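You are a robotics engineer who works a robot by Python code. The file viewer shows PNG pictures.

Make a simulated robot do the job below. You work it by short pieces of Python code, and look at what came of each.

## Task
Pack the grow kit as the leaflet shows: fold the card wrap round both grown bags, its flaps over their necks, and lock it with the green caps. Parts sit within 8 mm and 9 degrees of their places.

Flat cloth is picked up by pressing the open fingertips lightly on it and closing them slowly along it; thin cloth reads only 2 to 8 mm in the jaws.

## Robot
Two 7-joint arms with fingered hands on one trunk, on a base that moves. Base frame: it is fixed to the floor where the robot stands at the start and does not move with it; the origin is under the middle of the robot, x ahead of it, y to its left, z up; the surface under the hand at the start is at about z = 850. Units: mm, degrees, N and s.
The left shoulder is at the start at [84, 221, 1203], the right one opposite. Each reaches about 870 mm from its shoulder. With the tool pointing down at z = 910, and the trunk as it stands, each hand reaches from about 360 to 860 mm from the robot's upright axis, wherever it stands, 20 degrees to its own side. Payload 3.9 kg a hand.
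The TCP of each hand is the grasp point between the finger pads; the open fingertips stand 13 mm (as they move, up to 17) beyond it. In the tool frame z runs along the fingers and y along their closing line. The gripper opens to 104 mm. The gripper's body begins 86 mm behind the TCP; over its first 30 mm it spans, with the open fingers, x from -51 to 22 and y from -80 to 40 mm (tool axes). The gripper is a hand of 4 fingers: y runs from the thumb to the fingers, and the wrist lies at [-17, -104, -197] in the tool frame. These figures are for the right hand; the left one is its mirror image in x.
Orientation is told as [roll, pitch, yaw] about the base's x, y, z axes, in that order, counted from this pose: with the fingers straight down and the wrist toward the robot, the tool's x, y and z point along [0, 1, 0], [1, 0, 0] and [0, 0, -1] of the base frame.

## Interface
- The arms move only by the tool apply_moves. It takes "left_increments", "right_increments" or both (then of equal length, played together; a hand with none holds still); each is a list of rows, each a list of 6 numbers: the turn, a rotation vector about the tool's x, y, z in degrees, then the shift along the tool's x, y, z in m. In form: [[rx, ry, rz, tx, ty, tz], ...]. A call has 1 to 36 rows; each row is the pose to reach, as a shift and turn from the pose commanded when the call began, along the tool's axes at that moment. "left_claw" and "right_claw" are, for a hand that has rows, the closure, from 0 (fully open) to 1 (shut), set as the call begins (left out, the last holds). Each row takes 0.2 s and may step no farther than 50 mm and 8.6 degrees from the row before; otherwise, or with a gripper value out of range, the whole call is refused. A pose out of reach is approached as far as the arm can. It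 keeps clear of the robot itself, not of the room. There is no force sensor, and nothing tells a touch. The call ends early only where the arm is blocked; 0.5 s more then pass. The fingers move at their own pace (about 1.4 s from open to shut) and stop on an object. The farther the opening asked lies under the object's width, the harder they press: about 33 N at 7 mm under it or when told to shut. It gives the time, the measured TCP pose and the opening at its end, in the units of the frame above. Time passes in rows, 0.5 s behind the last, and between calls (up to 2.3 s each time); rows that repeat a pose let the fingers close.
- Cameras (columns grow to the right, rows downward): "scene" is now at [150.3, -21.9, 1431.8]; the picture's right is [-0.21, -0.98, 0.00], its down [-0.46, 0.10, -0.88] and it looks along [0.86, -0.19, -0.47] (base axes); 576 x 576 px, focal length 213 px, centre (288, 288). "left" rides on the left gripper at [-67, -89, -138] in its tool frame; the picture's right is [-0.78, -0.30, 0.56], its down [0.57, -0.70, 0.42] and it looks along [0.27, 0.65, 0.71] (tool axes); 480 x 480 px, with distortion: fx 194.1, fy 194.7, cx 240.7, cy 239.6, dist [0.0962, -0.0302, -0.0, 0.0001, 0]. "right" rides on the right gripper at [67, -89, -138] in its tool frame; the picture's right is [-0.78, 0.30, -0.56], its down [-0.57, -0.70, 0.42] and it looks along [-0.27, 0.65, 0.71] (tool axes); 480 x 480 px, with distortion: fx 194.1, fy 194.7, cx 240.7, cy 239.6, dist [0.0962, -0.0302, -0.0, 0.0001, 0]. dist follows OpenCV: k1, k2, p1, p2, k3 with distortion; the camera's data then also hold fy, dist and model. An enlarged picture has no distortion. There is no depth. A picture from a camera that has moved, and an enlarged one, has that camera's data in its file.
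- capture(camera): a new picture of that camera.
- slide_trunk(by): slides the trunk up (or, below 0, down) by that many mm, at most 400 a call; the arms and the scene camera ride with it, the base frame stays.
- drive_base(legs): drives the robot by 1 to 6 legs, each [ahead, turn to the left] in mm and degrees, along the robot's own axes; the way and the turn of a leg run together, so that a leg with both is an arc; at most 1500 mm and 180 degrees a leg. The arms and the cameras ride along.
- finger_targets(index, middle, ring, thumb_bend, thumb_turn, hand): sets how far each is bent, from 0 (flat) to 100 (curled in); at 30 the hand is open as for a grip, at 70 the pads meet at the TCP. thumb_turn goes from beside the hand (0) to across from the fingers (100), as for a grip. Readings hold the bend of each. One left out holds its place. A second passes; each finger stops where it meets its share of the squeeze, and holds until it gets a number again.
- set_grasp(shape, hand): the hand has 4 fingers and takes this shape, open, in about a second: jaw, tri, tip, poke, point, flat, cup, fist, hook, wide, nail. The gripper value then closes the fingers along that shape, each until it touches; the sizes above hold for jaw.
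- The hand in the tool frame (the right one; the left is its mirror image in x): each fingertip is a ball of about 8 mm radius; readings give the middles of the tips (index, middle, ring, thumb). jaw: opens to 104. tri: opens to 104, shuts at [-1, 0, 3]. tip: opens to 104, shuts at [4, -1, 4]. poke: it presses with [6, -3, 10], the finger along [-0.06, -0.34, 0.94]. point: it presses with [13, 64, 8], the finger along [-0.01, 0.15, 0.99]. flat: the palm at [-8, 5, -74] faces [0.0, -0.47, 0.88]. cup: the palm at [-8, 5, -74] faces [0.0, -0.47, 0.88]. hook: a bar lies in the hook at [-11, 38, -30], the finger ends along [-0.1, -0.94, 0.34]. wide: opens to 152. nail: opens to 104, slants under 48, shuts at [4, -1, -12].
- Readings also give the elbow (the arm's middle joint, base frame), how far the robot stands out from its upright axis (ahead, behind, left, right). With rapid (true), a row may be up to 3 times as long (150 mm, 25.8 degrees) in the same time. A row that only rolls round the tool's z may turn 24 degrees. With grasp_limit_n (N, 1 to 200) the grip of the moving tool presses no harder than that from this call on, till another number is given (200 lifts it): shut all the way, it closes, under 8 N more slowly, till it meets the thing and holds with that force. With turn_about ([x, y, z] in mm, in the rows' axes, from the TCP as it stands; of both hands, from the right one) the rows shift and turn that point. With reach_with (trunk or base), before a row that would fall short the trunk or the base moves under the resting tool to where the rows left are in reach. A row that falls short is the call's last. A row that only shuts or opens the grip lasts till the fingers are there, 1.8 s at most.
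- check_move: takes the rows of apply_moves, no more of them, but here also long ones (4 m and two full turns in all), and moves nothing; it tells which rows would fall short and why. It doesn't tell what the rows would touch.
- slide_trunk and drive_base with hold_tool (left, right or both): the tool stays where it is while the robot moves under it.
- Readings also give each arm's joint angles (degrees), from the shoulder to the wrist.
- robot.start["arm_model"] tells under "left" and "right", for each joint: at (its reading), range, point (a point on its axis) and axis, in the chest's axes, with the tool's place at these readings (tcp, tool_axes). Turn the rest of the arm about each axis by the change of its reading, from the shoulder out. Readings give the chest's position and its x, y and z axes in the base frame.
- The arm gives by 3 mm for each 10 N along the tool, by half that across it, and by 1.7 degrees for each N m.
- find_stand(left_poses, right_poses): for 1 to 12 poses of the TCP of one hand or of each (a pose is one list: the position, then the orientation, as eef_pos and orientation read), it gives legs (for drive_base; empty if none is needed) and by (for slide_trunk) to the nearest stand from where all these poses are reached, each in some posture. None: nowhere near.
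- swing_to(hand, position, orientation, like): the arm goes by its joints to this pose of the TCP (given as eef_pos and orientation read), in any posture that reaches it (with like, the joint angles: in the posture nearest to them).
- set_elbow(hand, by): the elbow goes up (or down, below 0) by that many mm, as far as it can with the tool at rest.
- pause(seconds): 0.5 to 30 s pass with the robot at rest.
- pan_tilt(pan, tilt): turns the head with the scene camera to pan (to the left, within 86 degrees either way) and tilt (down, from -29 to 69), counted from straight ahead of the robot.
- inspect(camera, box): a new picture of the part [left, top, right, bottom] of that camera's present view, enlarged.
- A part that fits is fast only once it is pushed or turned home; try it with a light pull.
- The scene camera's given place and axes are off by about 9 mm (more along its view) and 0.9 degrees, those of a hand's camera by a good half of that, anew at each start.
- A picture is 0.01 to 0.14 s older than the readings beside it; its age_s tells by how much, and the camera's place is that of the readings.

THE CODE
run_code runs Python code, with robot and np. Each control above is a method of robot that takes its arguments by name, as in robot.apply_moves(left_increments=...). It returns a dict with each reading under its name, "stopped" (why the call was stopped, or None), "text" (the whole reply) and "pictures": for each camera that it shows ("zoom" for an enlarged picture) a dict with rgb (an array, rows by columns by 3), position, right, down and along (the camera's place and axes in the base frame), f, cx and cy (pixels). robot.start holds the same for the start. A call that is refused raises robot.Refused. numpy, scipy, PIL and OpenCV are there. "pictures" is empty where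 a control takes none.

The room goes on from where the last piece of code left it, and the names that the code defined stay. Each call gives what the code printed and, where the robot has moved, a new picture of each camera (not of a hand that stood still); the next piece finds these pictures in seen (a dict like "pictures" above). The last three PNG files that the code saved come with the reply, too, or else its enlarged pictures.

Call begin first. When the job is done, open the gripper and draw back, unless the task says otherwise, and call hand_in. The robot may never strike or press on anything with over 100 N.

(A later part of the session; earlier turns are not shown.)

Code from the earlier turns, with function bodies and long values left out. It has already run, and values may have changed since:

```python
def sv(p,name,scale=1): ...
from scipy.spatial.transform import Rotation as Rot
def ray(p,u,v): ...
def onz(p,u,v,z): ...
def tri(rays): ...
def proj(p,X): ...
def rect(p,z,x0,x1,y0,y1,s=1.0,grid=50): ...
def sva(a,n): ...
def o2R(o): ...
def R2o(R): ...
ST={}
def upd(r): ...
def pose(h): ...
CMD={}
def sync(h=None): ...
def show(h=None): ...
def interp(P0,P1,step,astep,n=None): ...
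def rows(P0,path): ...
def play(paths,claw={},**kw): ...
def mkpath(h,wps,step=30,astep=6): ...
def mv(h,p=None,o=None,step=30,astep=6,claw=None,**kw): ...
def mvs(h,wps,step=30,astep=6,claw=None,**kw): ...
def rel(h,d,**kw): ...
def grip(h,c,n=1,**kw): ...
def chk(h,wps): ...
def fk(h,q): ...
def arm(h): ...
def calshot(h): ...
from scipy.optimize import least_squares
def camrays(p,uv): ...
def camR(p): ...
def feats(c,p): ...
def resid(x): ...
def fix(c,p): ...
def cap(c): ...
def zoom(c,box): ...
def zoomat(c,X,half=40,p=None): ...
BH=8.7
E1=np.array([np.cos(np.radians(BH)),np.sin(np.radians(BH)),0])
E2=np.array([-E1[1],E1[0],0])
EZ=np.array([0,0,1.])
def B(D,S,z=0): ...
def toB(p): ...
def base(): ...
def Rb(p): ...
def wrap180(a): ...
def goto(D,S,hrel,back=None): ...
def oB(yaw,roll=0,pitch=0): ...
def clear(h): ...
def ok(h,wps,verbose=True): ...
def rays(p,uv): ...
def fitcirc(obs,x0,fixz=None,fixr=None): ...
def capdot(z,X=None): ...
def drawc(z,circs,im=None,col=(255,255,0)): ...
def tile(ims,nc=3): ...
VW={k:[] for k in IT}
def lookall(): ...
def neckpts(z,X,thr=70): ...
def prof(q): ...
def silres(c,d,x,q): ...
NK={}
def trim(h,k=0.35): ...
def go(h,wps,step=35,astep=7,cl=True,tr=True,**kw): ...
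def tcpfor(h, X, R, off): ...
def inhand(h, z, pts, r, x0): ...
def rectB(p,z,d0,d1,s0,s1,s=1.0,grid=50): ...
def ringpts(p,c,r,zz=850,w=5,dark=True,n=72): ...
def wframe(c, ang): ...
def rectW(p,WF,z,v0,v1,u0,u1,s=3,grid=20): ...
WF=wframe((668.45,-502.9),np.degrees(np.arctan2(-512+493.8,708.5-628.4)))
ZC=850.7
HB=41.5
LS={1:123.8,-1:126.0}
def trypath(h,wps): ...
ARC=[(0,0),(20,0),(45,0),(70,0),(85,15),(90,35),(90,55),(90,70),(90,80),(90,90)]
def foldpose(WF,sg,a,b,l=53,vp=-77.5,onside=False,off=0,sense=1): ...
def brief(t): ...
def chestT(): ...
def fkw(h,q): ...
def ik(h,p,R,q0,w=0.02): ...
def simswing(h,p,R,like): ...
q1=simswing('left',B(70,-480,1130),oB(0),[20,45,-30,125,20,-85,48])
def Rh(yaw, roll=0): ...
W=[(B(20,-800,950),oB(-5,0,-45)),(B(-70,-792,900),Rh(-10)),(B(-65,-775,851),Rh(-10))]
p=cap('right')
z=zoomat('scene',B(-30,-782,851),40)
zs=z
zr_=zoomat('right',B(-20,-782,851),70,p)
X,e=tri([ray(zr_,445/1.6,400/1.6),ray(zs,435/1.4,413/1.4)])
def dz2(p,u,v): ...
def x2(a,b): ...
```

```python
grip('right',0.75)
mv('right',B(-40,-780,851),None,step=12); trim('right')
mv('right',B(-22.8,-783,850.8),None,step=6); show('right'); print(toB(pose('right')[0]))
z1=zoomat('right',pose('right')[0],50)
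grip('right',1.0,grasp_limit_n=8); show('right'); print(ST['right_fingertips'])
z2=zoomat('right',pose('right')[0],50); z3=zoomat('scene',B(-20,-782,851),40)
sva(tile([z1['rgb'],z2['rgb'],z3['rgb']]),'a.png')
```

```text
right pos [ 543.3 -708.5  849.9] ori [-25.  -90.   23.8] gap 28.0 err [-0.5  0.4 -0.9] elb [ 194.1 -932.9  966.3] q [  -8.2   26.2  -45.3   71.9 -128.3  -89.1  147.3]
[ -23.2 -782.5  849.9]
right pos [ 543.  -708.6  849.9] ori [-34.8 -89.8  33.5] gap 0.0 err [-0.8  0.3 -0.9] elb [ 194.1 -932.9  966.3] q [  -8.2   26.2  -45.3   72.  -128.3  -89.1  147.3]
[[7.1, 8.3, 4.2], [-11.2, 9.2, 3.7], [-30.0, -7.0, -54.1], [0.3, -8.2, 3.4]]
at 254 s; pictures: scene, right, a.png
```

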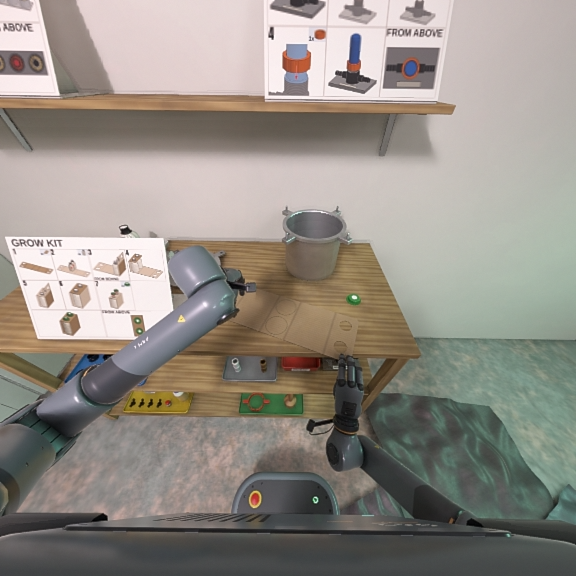

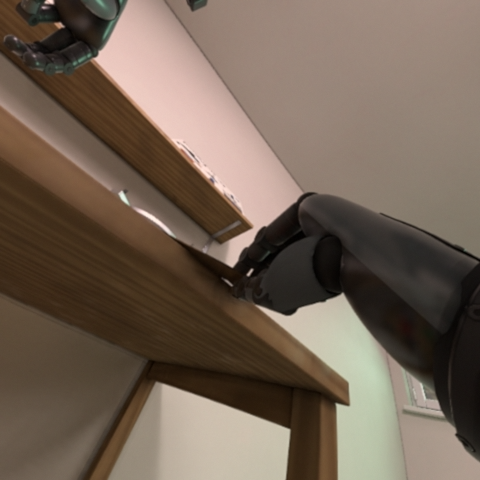

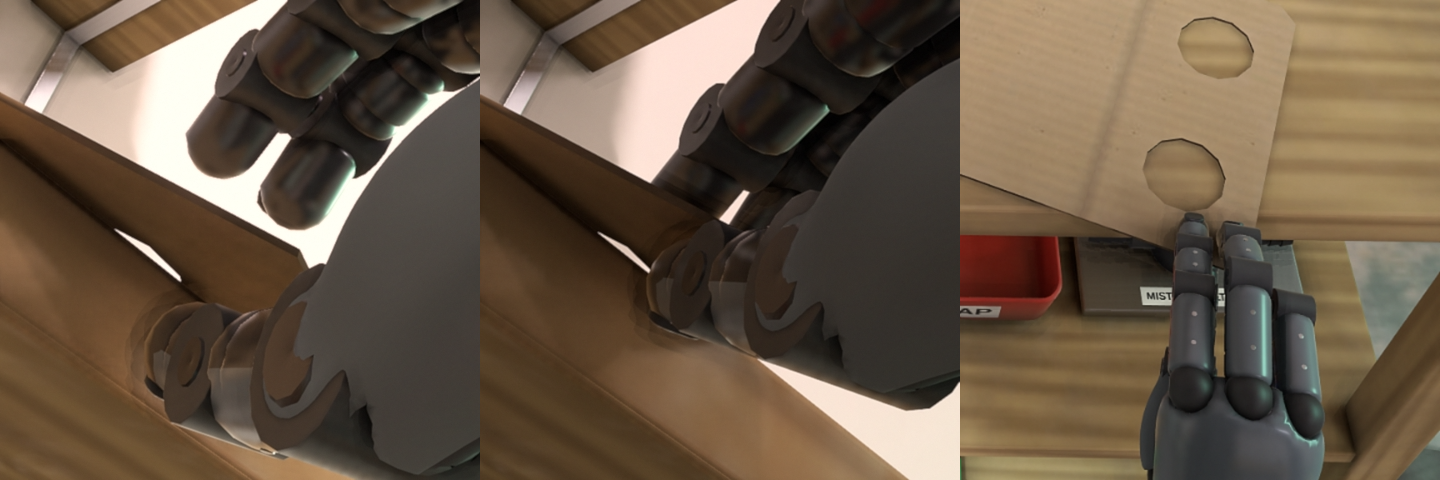

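```python
def findwrap(pics,WF,zz=851.3,search=True):
    c,u,v=WF; cs=[]
    for sv_ in (41,-41):
        cc=(c+sv_*v)[:2]
        for it in range(3):
            obs=[(p,ringpts(p,cc,35,zz,w=8 if it==0 else 4)) for p in pics]; obs=[o for o in obs if len(o[1])>25]
            x,e=fitcirc(obs,[*cc,zz,35],fixz=zz,fixr=35); cc=x[:2]
        cs.append(cc)
    d=cs[0]-cs[1]; ang=np.degrees(np.arctan2(d[1],d[0])); m=(cs[0]+cs[1])/2
    print('wrap centre(B)',toB([*m,0])[:2],'ang rel',round(ang-BH,2),'spacing',round(np.linalg.norm(d),1),'err',round(e,2))
    return wframe(m,ang)
def wang(WF): return np.degrees(np.arctan2(WF[2][1],WF[2][0]))
def wT(WF): 
    c,u,v=WF; return c,np.array([v,u,EZ]).T
WF=findwrap([zoomat('scene',WF[0]+EZ*851,45)],WF)
c,Rw=wT(WF); Pg=Rw.T@(CMD['right'][0]+[0,0,1.0]-c); Rg=Rw.T@CMD['right'][1]; print(Pg)
def gripat(W_): c,Rw=wT(W_); return c+Rw@Pg,Rw@Rg
WT=wframe(B(53,-625)[:2],BH); P0=gripat(WF); P1=gripat(WT); print(toB(P1[0]))
path=interp(P0,P1,1,1,n=28)
play({'right':[P0]+path[:5]}); show('right')
def wfrom(P): 
    Rw=P[1]@Rg.T; return wframe((P[0]-Rw@Pg)[:2],np.degrees(np.arctan2(Rw[1,0],Rw[0,0])))
We=wfrom(CMD['right']); print('expected',toB(We[0])[:2],wang(We)-BH)
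z=zoomat('scene',We[0]+EZ*851,80); sv(z,'a.png',1.5)
Wn=findwrap([z],We)
```

```text
wrap centre(B) [ 131.1 -599.9] ang rel -21.39 spacing 82.0 err 0.25
[ -76.5 -226.6  851.8]
[ -23.5 -851.6  851.8]
right pos [ 545.9 -720.1  852.5] ori [ -0.4 -89.8   2.6] gap 0.3 err [0.4 0.9 0.7] elb [ 190.  -950.6  974.8] q [  -8.7   29.4  -44.4   73.3 -129.3  -87.4  151.4]
expected [ 118.4 -602.3] -17.57342020395349
wrap centre(B) [ 126.  -606.9] ang rel -19.75 spacing 81.9 err 0.26
at 256 s; pictures: scene, right, a.png
```

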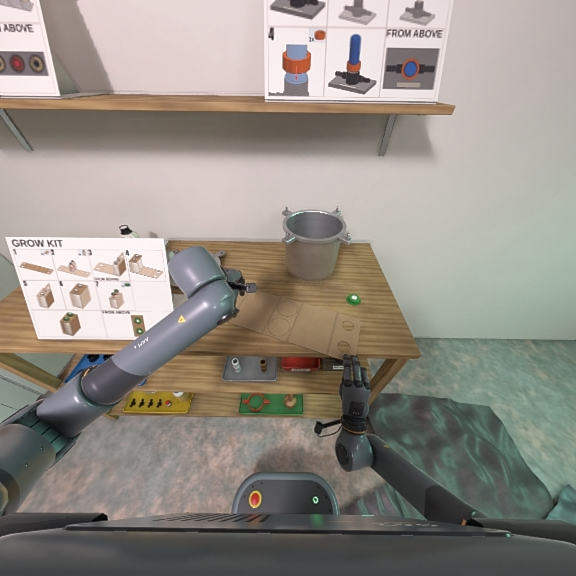

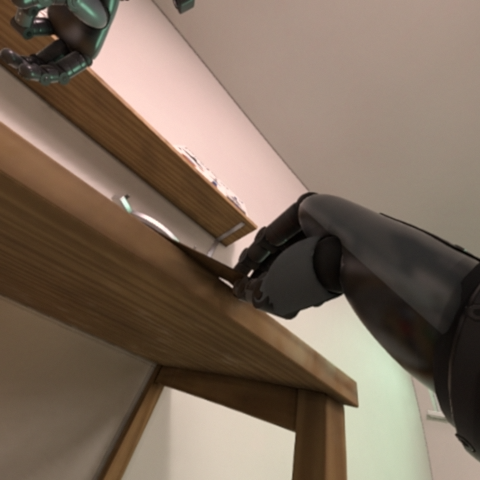

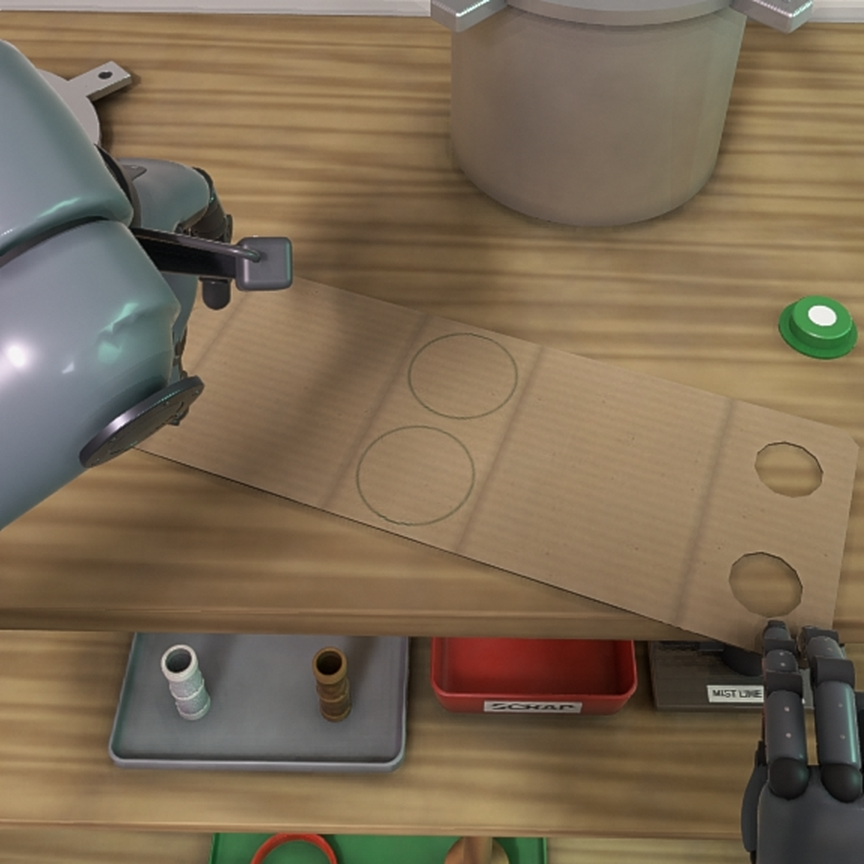

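```python
grip('right',1.0,grasp_limit_n=16)
play({'right':path[5:]}); show('right')
We=wfrom(CMD['right']); print('expected',toB(We[0])[:2],wang(We)-BH)
z=zoomat('scene',We[0]+EZ*851,95); sva(rectB(z,851.3,-60,260,-920,-340,2.2,20),'a.png')
```

```text
right pos [ 553.6 -777.2  851.7] ori [-144.   -89.6  164.3] gap 0.1 err [ 0.1 -0.4 -0.1] elb [  223.  -1008.4  1012.8] q [  -5.5   44.4  -46.8   72.1 -130.8  -87.5  171.7]
expected [  53. -625.] -5.329070518200751e-15
at 262 s; pictures: scene, right, a.png
```

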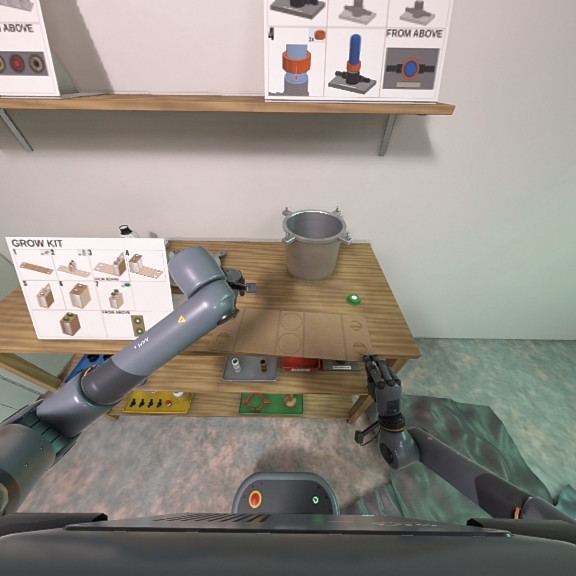

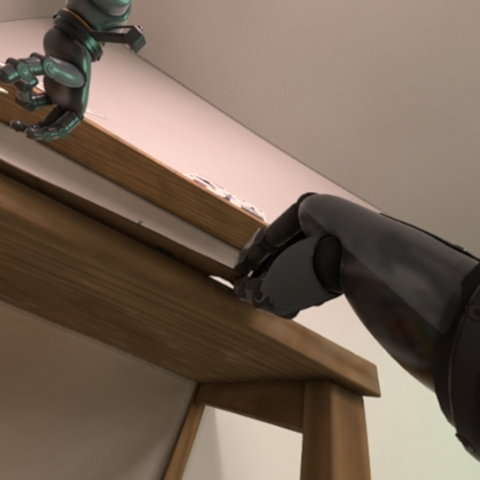

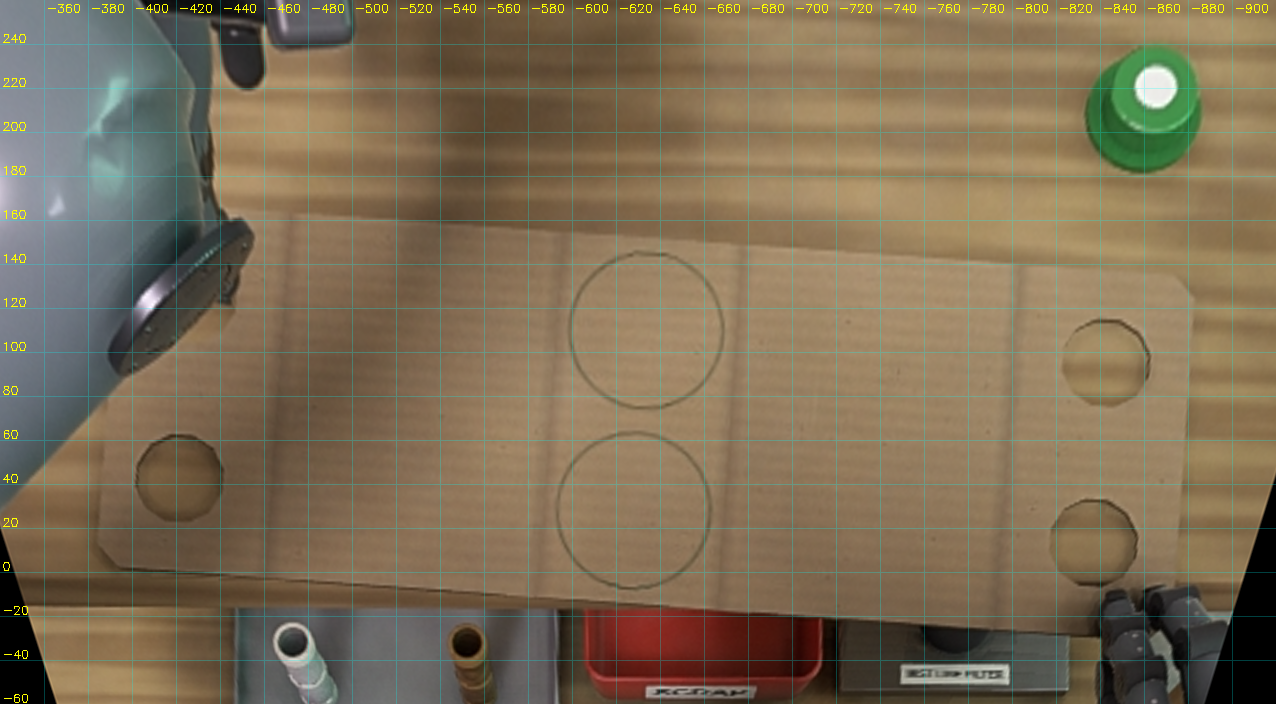

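```python
def turnz(P,deg,about=None):
    Rz=Rot.from_euler('z',deg,degrees=True).as_matrix(); about=P[0] if about is None else about
    return about+Rz@(P[0]-about),Rz@P[1]
P=turnz(CMD['right'],4.3); P=(P[0]+E2*10,P[1])
go('right',[P],step=3,astep=1,cl=False,tr=False); show('right')
z=zoomat('scene',We[0]+EZ*851,95); sva(rectB(z,851.3,-60,260,-920,-340,2.2,20),'a.png')
WF=findwrap([z],wframe(B(54,-618)[:2],BH))
```

```text
right pos [ 549.8 -764.9  851.3] ori [-130.1  -89.8  154.1] gap 0.1 err [-2.2  2.1 -0.5] elb [  237.1 -1015.   1016.7] q [  -1.6   46.7  -52.9   71.7 -128.6  -89.1  172.5]
wrap centre(B) [  53.5 -614.8] ang rel -0.44 spacing 82.1 err 0.25
at 263 s; pictures: scene, right, a.png
```

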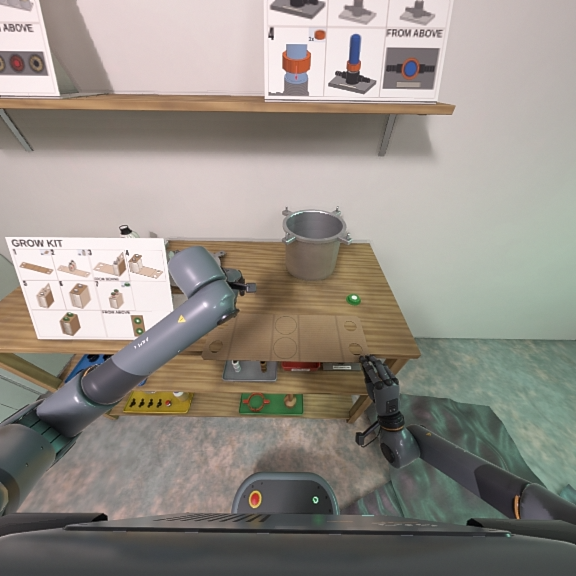

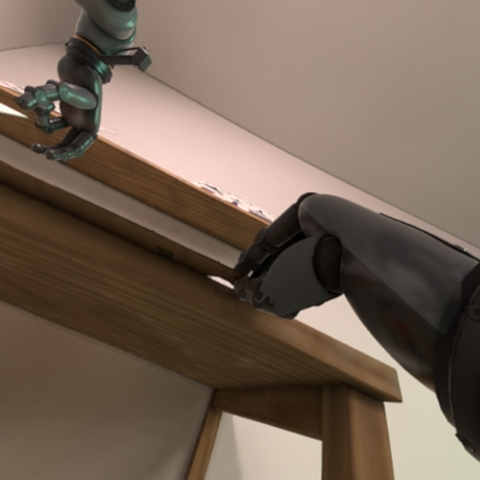

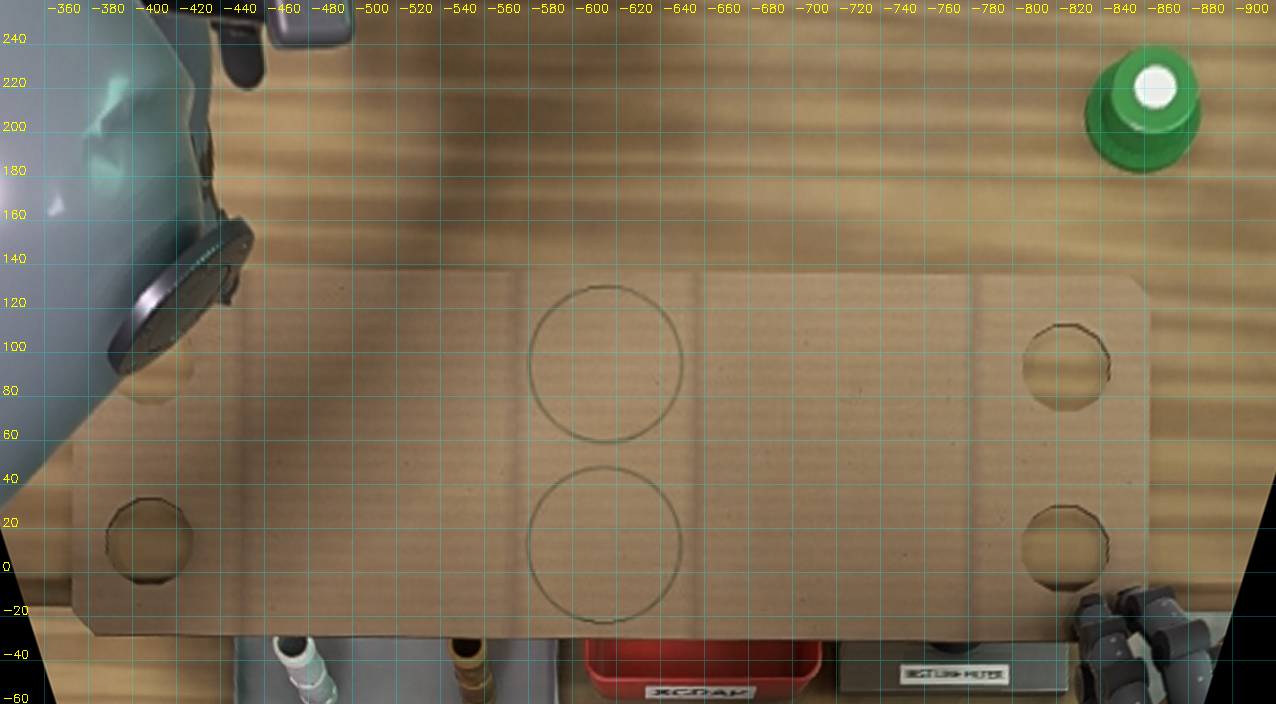

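```python
def turnax(P,axis,deg,about):
    Rz=Rot.from_rotvec(np.array(axis)*np.radians(deg)).as_matrix(); return about+Rz@(P[0]-about),Rz@P[1]
sync('right')
c,u,v=WF; T=c-u*(HB+LS[-1])+EZ*ZC
P0=CMD['right']; path=[turnax(P0,v,-a,T) for a in np.arange(4,37,4)]
print(trypath('right',path))
```

```text
every row is in reach
at 263 s; pictures: scene
```

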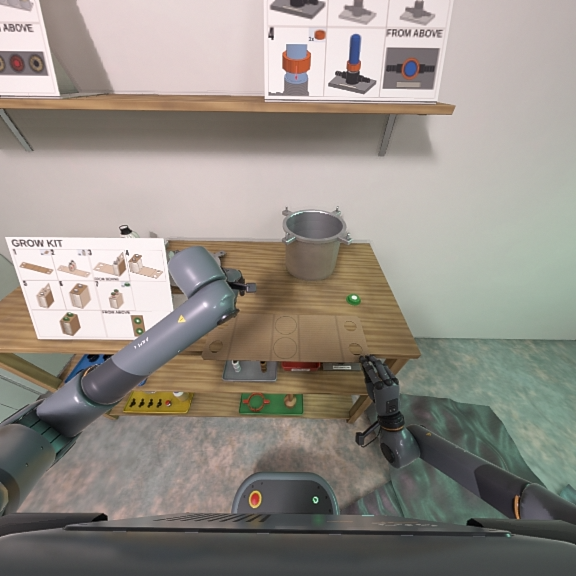

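```python
grip('right',1.0,grasp_limit_n=8)
play({'right':path}); show('right')
za=zoomat('scene',B(50,-760,870),60); zb=cap('left')
grip('right',0.55); upd(robot.pause(seconds=1.5))
zc=zoomat('scene',B(50,-760,870),60); zd=cap('right')
sva(tile([za['rgb'],zc['rgb']],2),'a.png')
```

```text
right pos [ 551.1 -754.8  884.8] ori [-74.3 -54.3  98.4] gap 0.1 err [ 2.9 -1.1 -0.2] elb [  242.8 -1074.7  1099.3] q [  -2.5   66.5  -52.5   94.6 -132.1  -67.3  143.8]
at 270 s; pictures: scene, right, a.png
```

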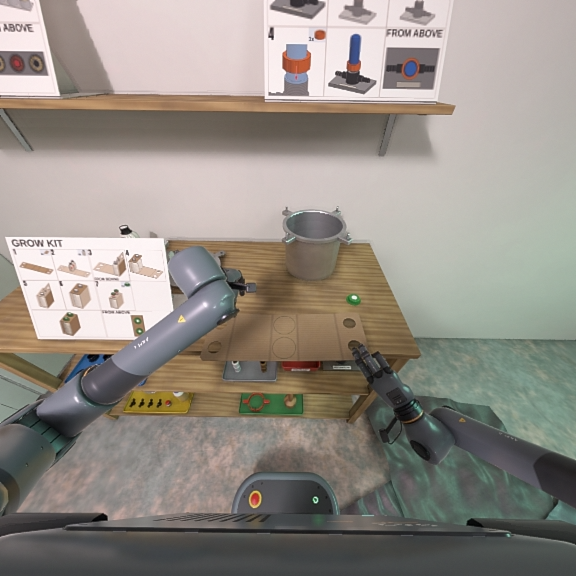

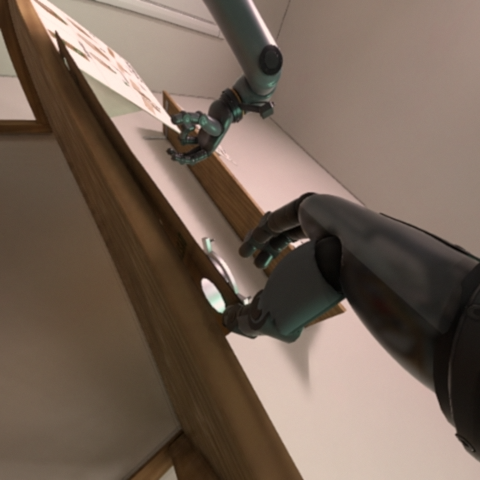

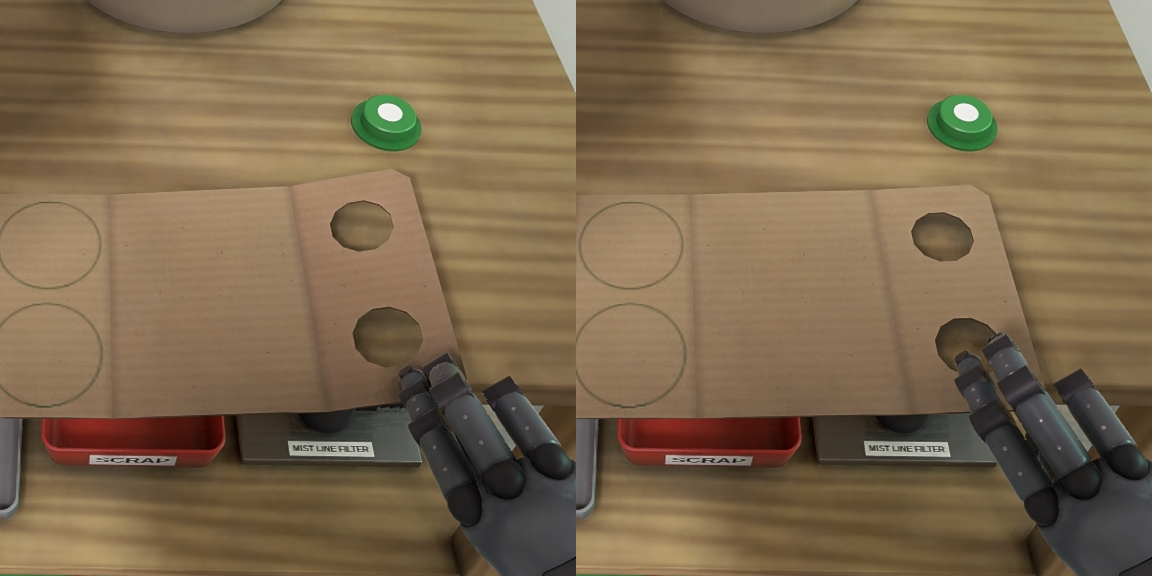

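```python
print(ST['right_fingertips'])
play({'right':[path[k] for k in (7,6,5,4,3)]})
go('right',[(CMD['right'][0]-E1*45,None)],step=10,cl=False)
zc2=zoomat('scene',B(50,-760,870),60); p=cap('right'); zd=zoomat('right',B(-29,-790,855),110,p)
sva(tile([zc2['rgb'],zd['rgb']],2),'a.png')
WF=findwrap([zoomat('scene',WF[0]+EZ*851,45)],WF)
# angles while held, from the far corner points in the scene views
def uz(p,px,vv,WF):
    c,u,v=WF;o,d=ray(p,*px);t=(vv-(o-c)@v)/(d@v);X=o+d*t;return np.array([(X-c)@u,X[2]])
for nm,zz,pts in [('held',za,[(107,195),(290,186),(393,169)]),('open',zc,[(688-576,195),(869-576,190),(973-576,185)])]:
    print(nm,[uz(zz,q,83,WF) for q in pts])
```

```text
[[10.0, 30.5, 3.5], [-10.9, 30.9, 4.3], [-29.7, -7.3, -54.0], [0.0, -33.0, 3.4]]
wrap centre(B) [  53.1 -611.1] ang rel 0.27 spacing 82.0 err 0.29
held [array([-36.4, 852. ]), array([-164. ,  863.9]), array([-231.7,  883.4])]
open [array([-39.8, 852.1]), array([-166.8,  859.5]), array([-238.4,  866. ])]
at 273 s; pictures: scene, right, a.png
```

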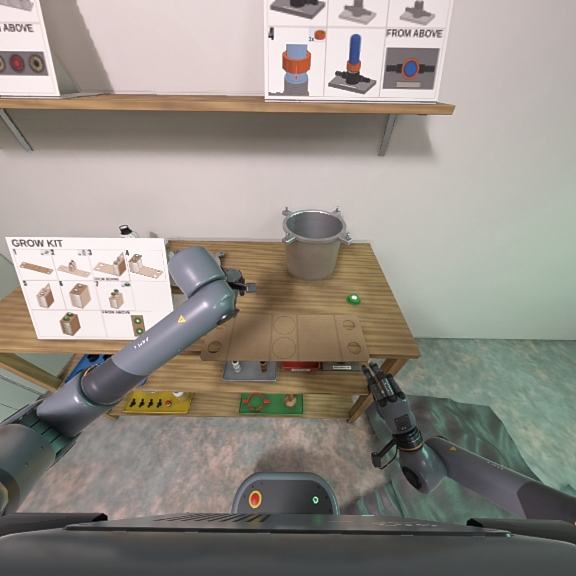

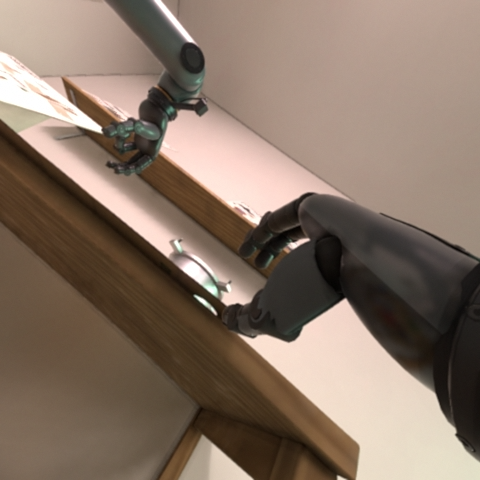

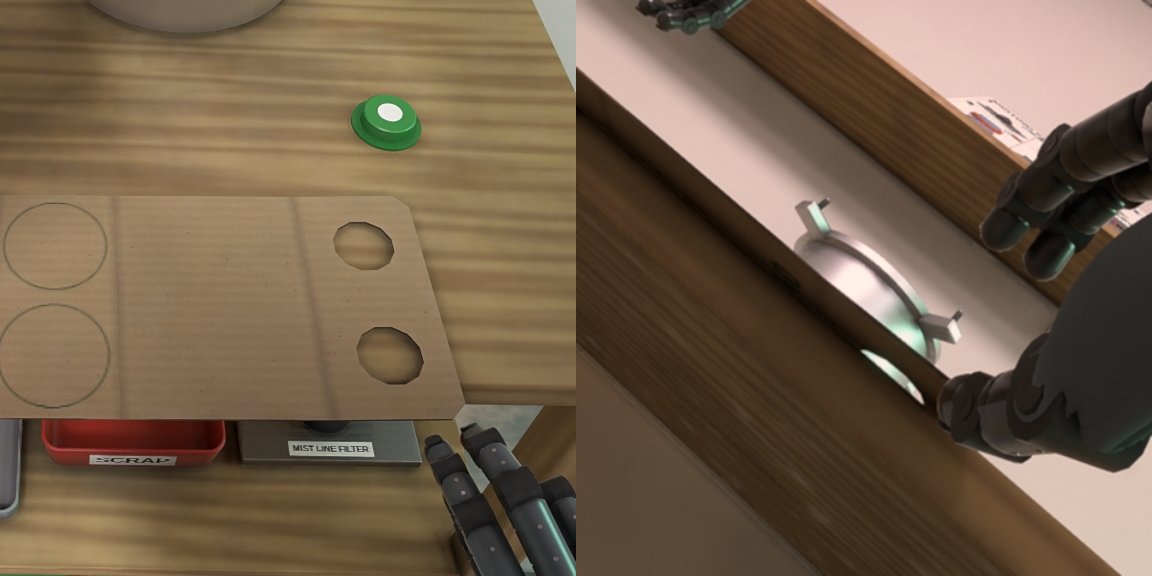

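```python
go('right',[(B(-90,-830,900),Rh(5,-10)),(B(-20,-840,990),oB(0,0,-45)),(B(30,-850,1030),oB(0))],cl=False)
upd(robot.slide_trunk(by=1390-ST['chest position'][2])); sync(); show(); print(ST['chest position'],base())
```

```text
right hand would fall short: row 3 (row 3: joint 4 at its end (1 is at the shoulder); short by 50.0 mm and 35.0 degrees; another posture of the arm reaches the last pose; with reach_with the robot looks for a place from which the rows are in reach)
Traceback (most recent call last):
  File "code51", line 2, in <module>
    go('right',[(B(-90,-830,900),Rh(5,-10)),(B(-20,-840,990),oB(0,0,-45)),(B(30,-850,1030),oB(0))],cl=False)
    ~~^^^^^^^^^^^^^^^^^^^^^^^^^^^^^^^^^^^^^^^^^^^^^^^^^^^^^^^^^^^^^^^^^^^^^^^^^^^^^^^^^^^^^^^^^^^^^^^^^^^^^^
  File "code26", line 6, in go
    assert ok(h,wps)
           ~~^^^^^^^
AssertionError
at 273 s; pictures: scene
```

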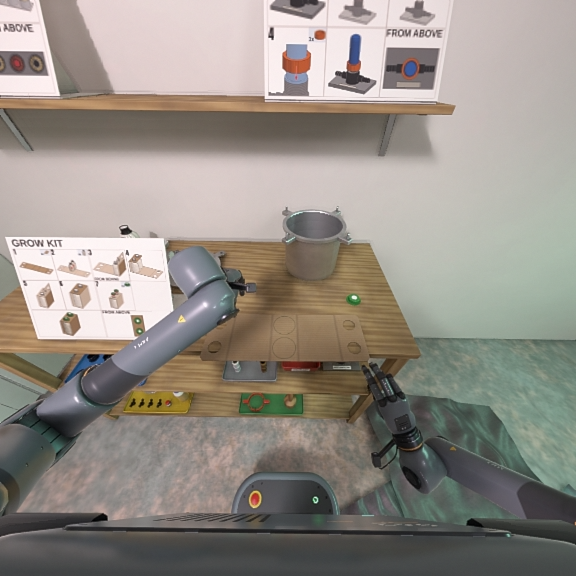

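```python
go('right',[(B(-85,-830,880),Rh(5,-10))],cl=False)
upd(robot.slide_trunk(by=1390-ST['chest position'][2])); sync(); show(); print(ST['chest position'],base())
go('right',[(B(20,-840,1080),oB(0,0,-50)),(B(60,-850,1130),oB(0,0,-15))],cl=False); show()
go('left',[(B(140,-450,1190),oB(-10))]); show('left')
```

```text
left pos [ 589.7 -394.7 1142.2] ori [0.  0.3 8.9] gap 57.2 err [0. 0. 0.] elb [ 236.1 -202.2 1185. ] q [ 21.5  39.5 -33.1 129.4  19.1 -94.1  52.7]
right pos [ 490.9 -766.  1032.1] ori [-90.  -80.3 103.9] gap 46.9 err [0. 0. 0.] elb [  197.7 -1038.6  1191.7] q [ -10.9   51.9  -53.3   86.8 -128.1  -89.6  150.4]
[97.1, -613.3, 1389.3] [  94.4 -613.5    8.5]
left pos [ 589.8 -394.9 1142.8] ori [0.  0.2 8.9] gap 57.2 err [ 0.1 -0.2  0.6] elb [ 236.1 -202.2 1185. ] q [ 21.6  39.5 -33.1 129.5  19.1 -94.2  52.7]
right pos [ 636.4 -762.5 1131.5] ori [ -0.2 -14.9   8.5] gap 46.9 err [0.4 0.1 1. ] elb [  292.2 -1089.6  1314.6] q [  9.8  77.8 -37.8 137.7   9.8 -59.4  76.8]
left TCP(B) [ 139.8 -453.1 1190.3] elbow [-206.8 -231.7 1217.7] clear leaflet/shelf {'upper': (330, 523), 'fore': (268, 265), 'hand': (181, 184), 'cam': (310, 294)}
left pos [ 654.6 -358.2 1190.3] ori [ 0.1 -0.4 -1.5] gap 57.2 err [ 0.2 -2.   0.2] elb [ 277.3 -190.4 1221.4] q [ 31.3  41.5 -24.6 118.4  34.8 -89.1  36.4]
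at 281 s; pictures: scene, right, left
```

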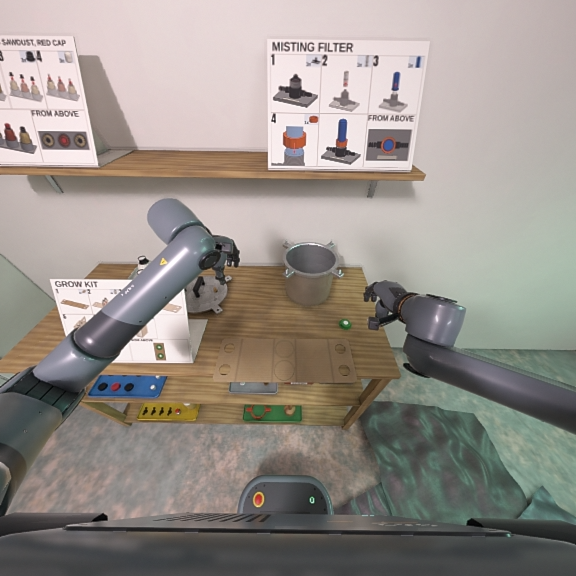

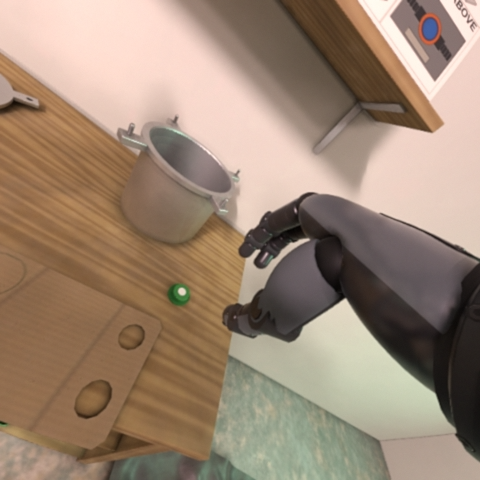

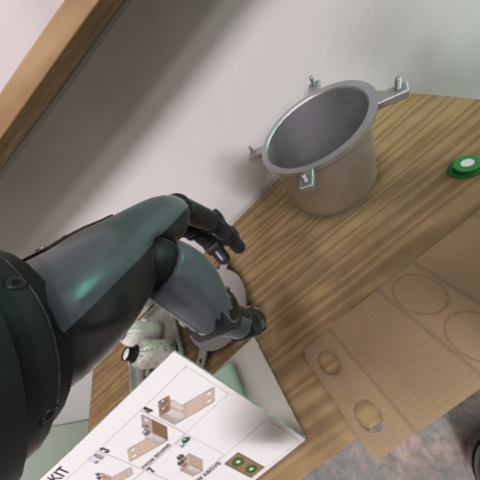

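```python
r=goto(-330,250,-50,back=True)
upd(robot.pan_tilt(pan=45,tilt=45)); show(); clear('left')
go('left',[(B(270,80,1190),oB(-55)),(B(340,150,1100),oB(-45)),(B(365,80,1070),oB(-40))]); show('left')
```

```text
[[0.0, -97.8137422243745], [-879.3067503708809, 0.0], [0.0, 48.01374222437448]] -> base [-308.8  243.5] -51.2 stopped None
left pos [ 656.2   -8.3 1191.4] ori [ -0.2  -0.3 -52.9] gap 57.2 err [0.9 0.  0.1] elb [ 549.   388.1 1217.9] q [ 31.1  41.4 -24.3 118.5  35.1 -89.   36.3]
right pos [ 329.6 -249.5 1131.8] ori [ -0.1 -15.1 -42.7] gap 46.9 err [0.4 0.3 0. ] elb [-139.2 -186.1 1314.7] q [  9.6  77.7 -37.8 137.6   9.6 -59.4  76.8]
left TCP(B) [ 194.3 -107.5 1191.4] elbow [ 149.9  298.3 1215.4] clear leaflet/shelf {'upper': (135, 200), 'fore': (119, 143), 'hand': (119, 126), 'cam': (208, 241)}
left TCP(B) [ 273.    80.9 1189.7] elbow [ 105.6  454.3 1209.3] clear leaflet/shelf {'upper': (281, 239), 'fore': (199, 76), 'hand': (144, 60), 'cam': (190, 169)}
left TCP(B) [ 341.6  151.  1100.2] elbow [  58.4  486.8 1191.4] clear leaflet/shelf {'upper': (314, 289), 'fore': (173, 58), 'hand': (134, 60), 'cam': (113, 160)}
left TCP(B) [ 367.2   80.  1069.5] elbow [  89.4  427.7 1178.3] clear leaflet/shelf {'upper': (253, 271), 'fore': (118, 74), 'hand': (131, 76), 'cam': (94, 170)}
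left pos [ 798.8  203.2 1069.5] ori [  0.1  -0.1 -31.8] gap 57.2 err [ 1.4  0.2 -0.3] elb [ 470.6  506.8 1179.8] q [  0.9  43.6  -0.2 110.3  29.6 -71.8  26.1]
at 298 s; pictures: scene, right, left
```

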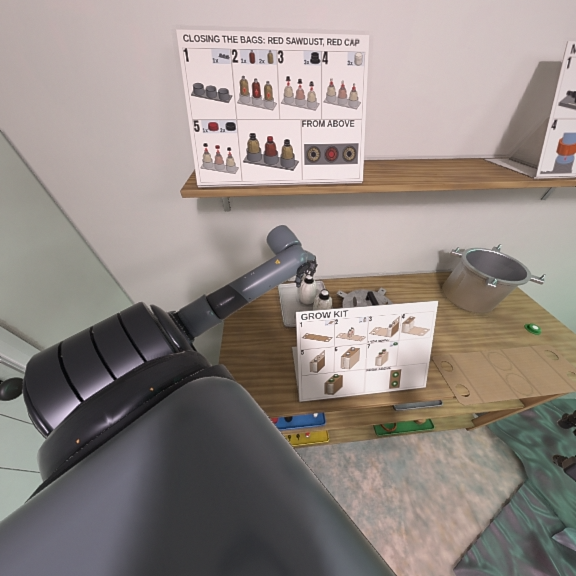

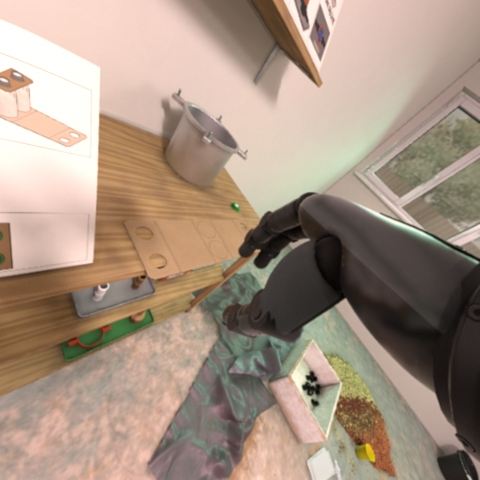

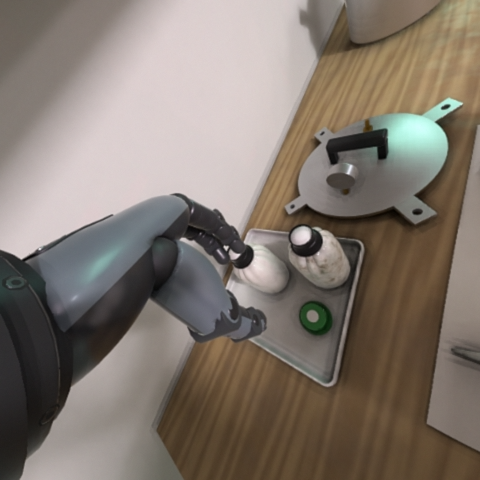

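```python
NQ=np.array([15.3,16.3,21.2,14,24,26])
def fitneck(zs,X,fixz=None,q=NQ):
    Ds=[]
    for z in zs:
        uv=neckpts(z,X)
        if uv is not None: Ds.append((z['position'],rays(z,uv)))
    def f(x):
        x=x.copy(); x0=x[2]
        if fixz is not None: x[2]=fixz
        return np.concatenate([silres(c,d,x,q) for c,d in Ds]+[[x0-x[2]]])
    s=least_squares(f,np.array(X,float),loss='cauchy',f_scale=0.7)
    return s.x,float(np.median(np.abs(s.fun))),len(Ds)
def neckc(x,q=NQ): return [[x[0],x[1],x[2],q[0]],[x[0],x[1],x[2]-q[4],q[2]]]
for k in ('nb','fb'): print(k,fitneck(VW[k],NK[k][:3]))
X=np.array([806,119.5,993.])
zs_=[zoomat('left',X-[0,0,10],40)]
Rb_=oB(-40)
grip('left',0.5,grasp_limit_n=20)
go('left',[(tcpfor('left',X+[0,0,40],Rb_,[-1,0.9,0]),Rb_)]); zs_.append(zoomat('left',X-[0,0,10],40))
for z in zs_: print(fitneck([z],X,fixz=993))
x,e,n=fitneck(zs_,X); print(x,e)
sva(tile([drawc(z,neckc(X)) for z in zs_],2),'a.png')
```

```text
nb (array([805.9, 119.4, 994. ]), 0.6310708287127866, 3)
fb (array([894.2, 175.3, 992.7]), 0.6538228503446417, 5)
left TCP(B) [ 360.4   -7.3 1033.5] elbow [ 100.9  359.4 1166.8] clear leaflet/shelf {'upper': (184, 269), 'fore': (57, 108), 'hand': (105, 110), 'cam': (64, 205)}
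(array([807.1, 119.9, 993. ]), 0.17065363700617908, 1)
(array([807.1, 119.8, 993. ]), 13.135184568529997, 1)
[807.2 119.8 992.7] 1.4147582855814598
at 300 s; pictures: scene, left, a.png
```

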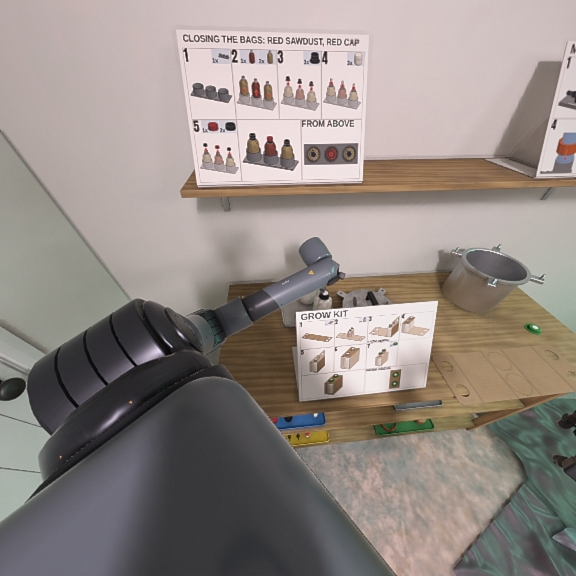

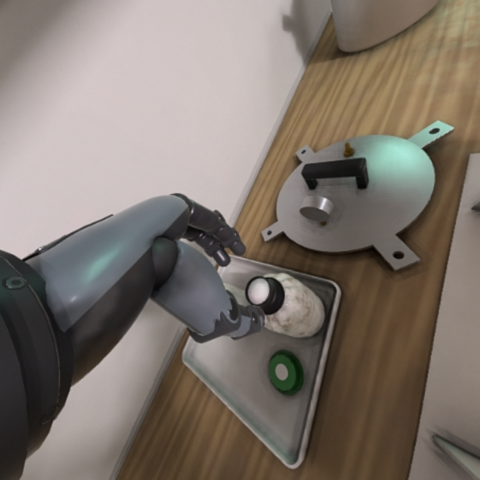

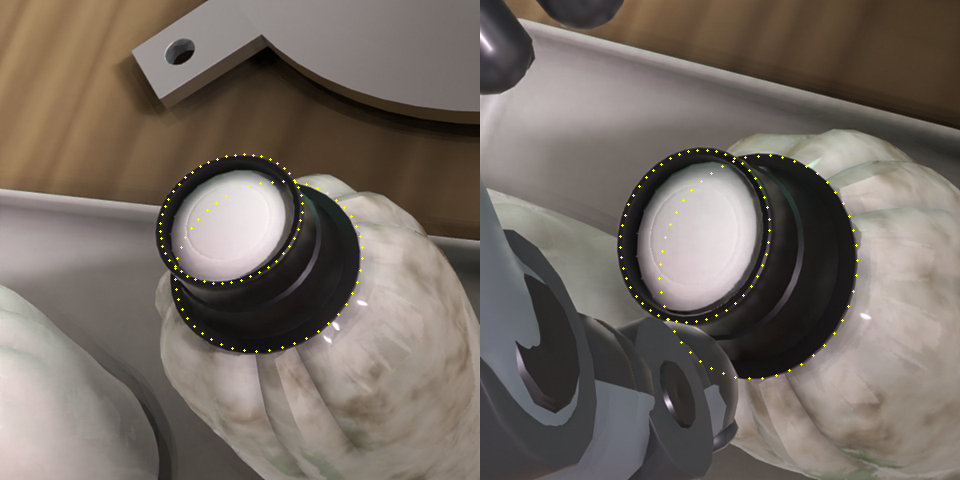

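```python
upd(robot.set_elbow(hand='left',by=130)); trim('left'); clear('left'); show('left')
X=np.array([806.8,119.7,993.]); Pb=tcpfor('left',X+[0,0,-7.5],Rb_,[-1,0.9,0])
go('left',[(Pb+[0,0,20],Rb_),(Pb,Rb_)],step=10); show('left')
grip('left',1.0,grasp_limit_n=20); show('left'); print(ST['left_fingertips']); Pgrasp=pose('left')
z0=zoom('left',[190,225,330,365]); 
rel('left',(0,0,12),step=4); show('left'); print(ST['left_fingertips'])
z1=zoom('left',[190,225,330,365]); sva(tile([z0['rgb'],z1['rgb']],2),'a.png')
```

```text
left TCP(B) [ 360.2   -4.8 1033.1] elbow [ 180.5  400.6 1295.5] clear leaflet/shelf {'upper': (262, 132), 'fore': (103, 107), 'hand': (105, 110), 'cam': (63, 205)}
left pos [ 804.7  118.3 1033.1] ori [  0.1   0.  -31. ] gap 51.3 err [-0.1  0.2 -0. ] elb [ 567.5  493.9 1295.8] q [ 26.1  69.4 -45.7 101.5  35.8 -52.1  60.4]
left TCP(B) [ 360.1   -5.1 1007.1] elbow [ 175.9  397.1 1280.9] clear leaflet/shelf {'upper': (251, 142), 'fore': (83, 128), 'hand': (89, 135), 'cam': (49, 229)}
left TCP(B) [360.6  -4.3 984.7] elbow [ 172.1  392.9 1269.9] clear leaflet/shelf {'upper': (242, 151), 'fore': (68, 142), 'hand': (77, 155), 'cam': (42, 249)}
left pos [805.  118.8 984.7] ori [  0.1   0.  -31.1] gap 51.3 err [-0.3 -0.3 -0.5] elb [ 558.   483.  1268.2] q [ 24.2  64.3 -47.6  95.4  30.7 -47.8  60.9]
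left pos [805.4 119.  984.9] ori [  0.1   0.  -31.1] gap 25.3 err [ 0.1 -0.1 -0.3] elb [ 558.   483.  1268.2] q [ 24.1  64.3 -47.6  95.4  30.6 -47.8  60.9]
[[-7.7, 19.2, 4.4], [11.7, 19.2, 3.3], [30.0, -6.9, -57.1], [-0.2, -21.1, 1.8]]
left pos [804.2 119.7 996.9] ori [  0.1   0.  -31.1] gap 22.9 err [-1.1  0.6 -0.3] elb [ 561.5  491.1 1273.6] q [ 24.3  65.6 -46.8  97.2  31.9 -49.   60.6]
[[-7.7, 19.2, 4.4], [11.3, 17.5, 3.6], [30.7, -4.8, -64.1], [-0.2, -21.1, 1.8]]
at 306 s; pictures: scene, left, a.png
```

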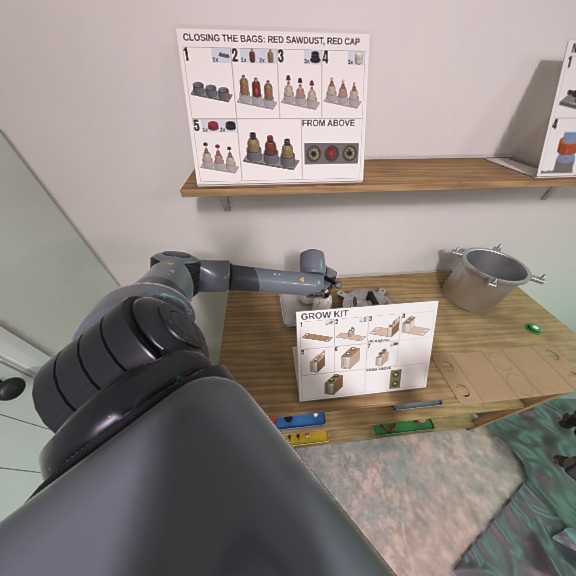

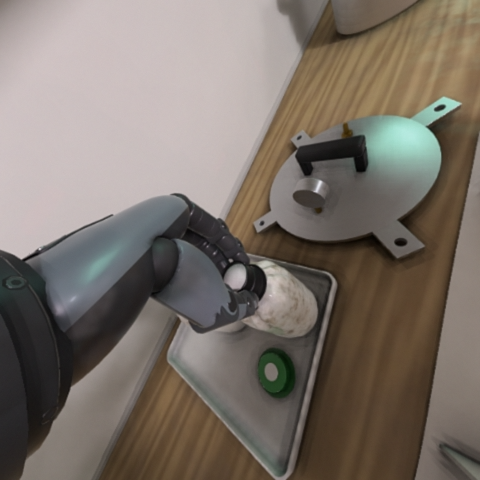

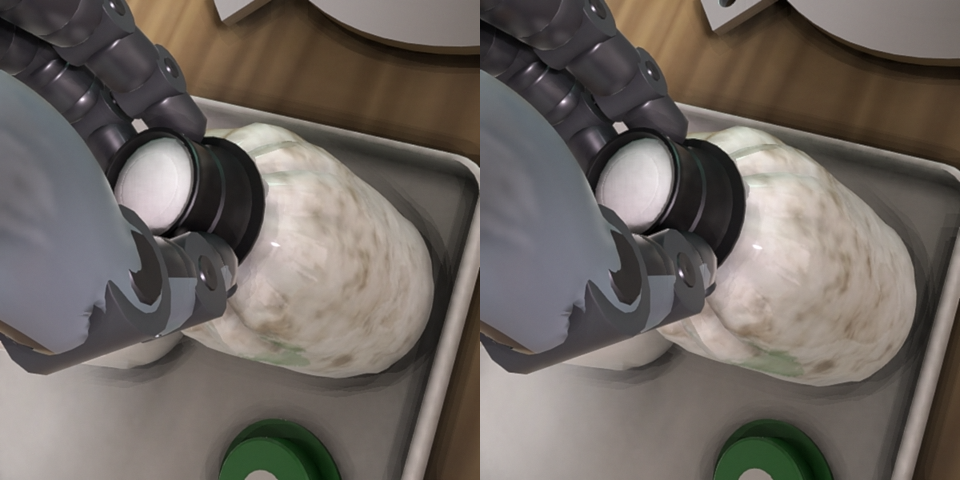

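```python
OUTB=[(B(358,-2,1035),oB(-40)),(B(350,210,1045),oB(-45)),(B(290,230,1150),oB(-55)),(B(255,215,1275),oB(-60)),(B(220,40,1285),oB(-60))]
go('left',OUTB,step=25,astep=5); show('left'); print(ST['left_fingertips'])
z1=zoom('left',[190,225,330,365]); sva(tile([z0['rgb'],z1['rgb']],2),'a.png')
```

```text
left TCP(B) [ 357.5   -0.3 1035.6] elbow [ 181.   405.4 1299.9] clear leaflet/shelf {'upper': (268, 129), 'fore': (106, 104), 'hand': (106, 107), 'cam': (63, 204)}
left TCP(B) [ 349.2  209.2 1042.9] elbow [ 137.7  488.  1486.6] clear leaflet/shelf {'upper': (373, 157), 'fore': (180, 75), 'hand': (142, 101), 'cam': (102, 201)}
left TCP(B) [ 289.9  229.6 1149. ] elbow [  51.9  526.9 1549.6] clear leaflet/shelf {'upper': (365, 243), 'fore': (254, 64), 'hand': (148, 63), 'cam': (191, 168)}
left TCP(B) [ 256.   215.1 1275.2] elbow [  -6.4  575.3 1505.9] clear leaflet/shelf {'upper': (370, 301), 'fore': (350, 87), 'hand': (228, 41), 'cam': (300, 176)}
left TCP(B) [ 219.8   41.8 1284.8] elbow [  53.8  424.  1626.5] clear leaflet/shelf {'upper': (371, 241), 'fore': (316, 118), 'hand': (215, 76), 'cam': (291, 212)}
left pos [ 658.8  143.1 1284.8] ori [ -0.2  -0.1 -51.7] gap 21.8 err [-0.3  1.1 -0.1] elb [ 433.9  496.5 1624.9] q [  5.2 146.  -17.7 120.9 -34.8  23.2 173.2]
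[[-8.0, 18.0, 3.9], [11.3, 17.5, 3.6], [30.0, -4.9, -64.6], [-0.2, -19.3, 1.9]]
at 316 s; pictures: scene, left, a.png
```

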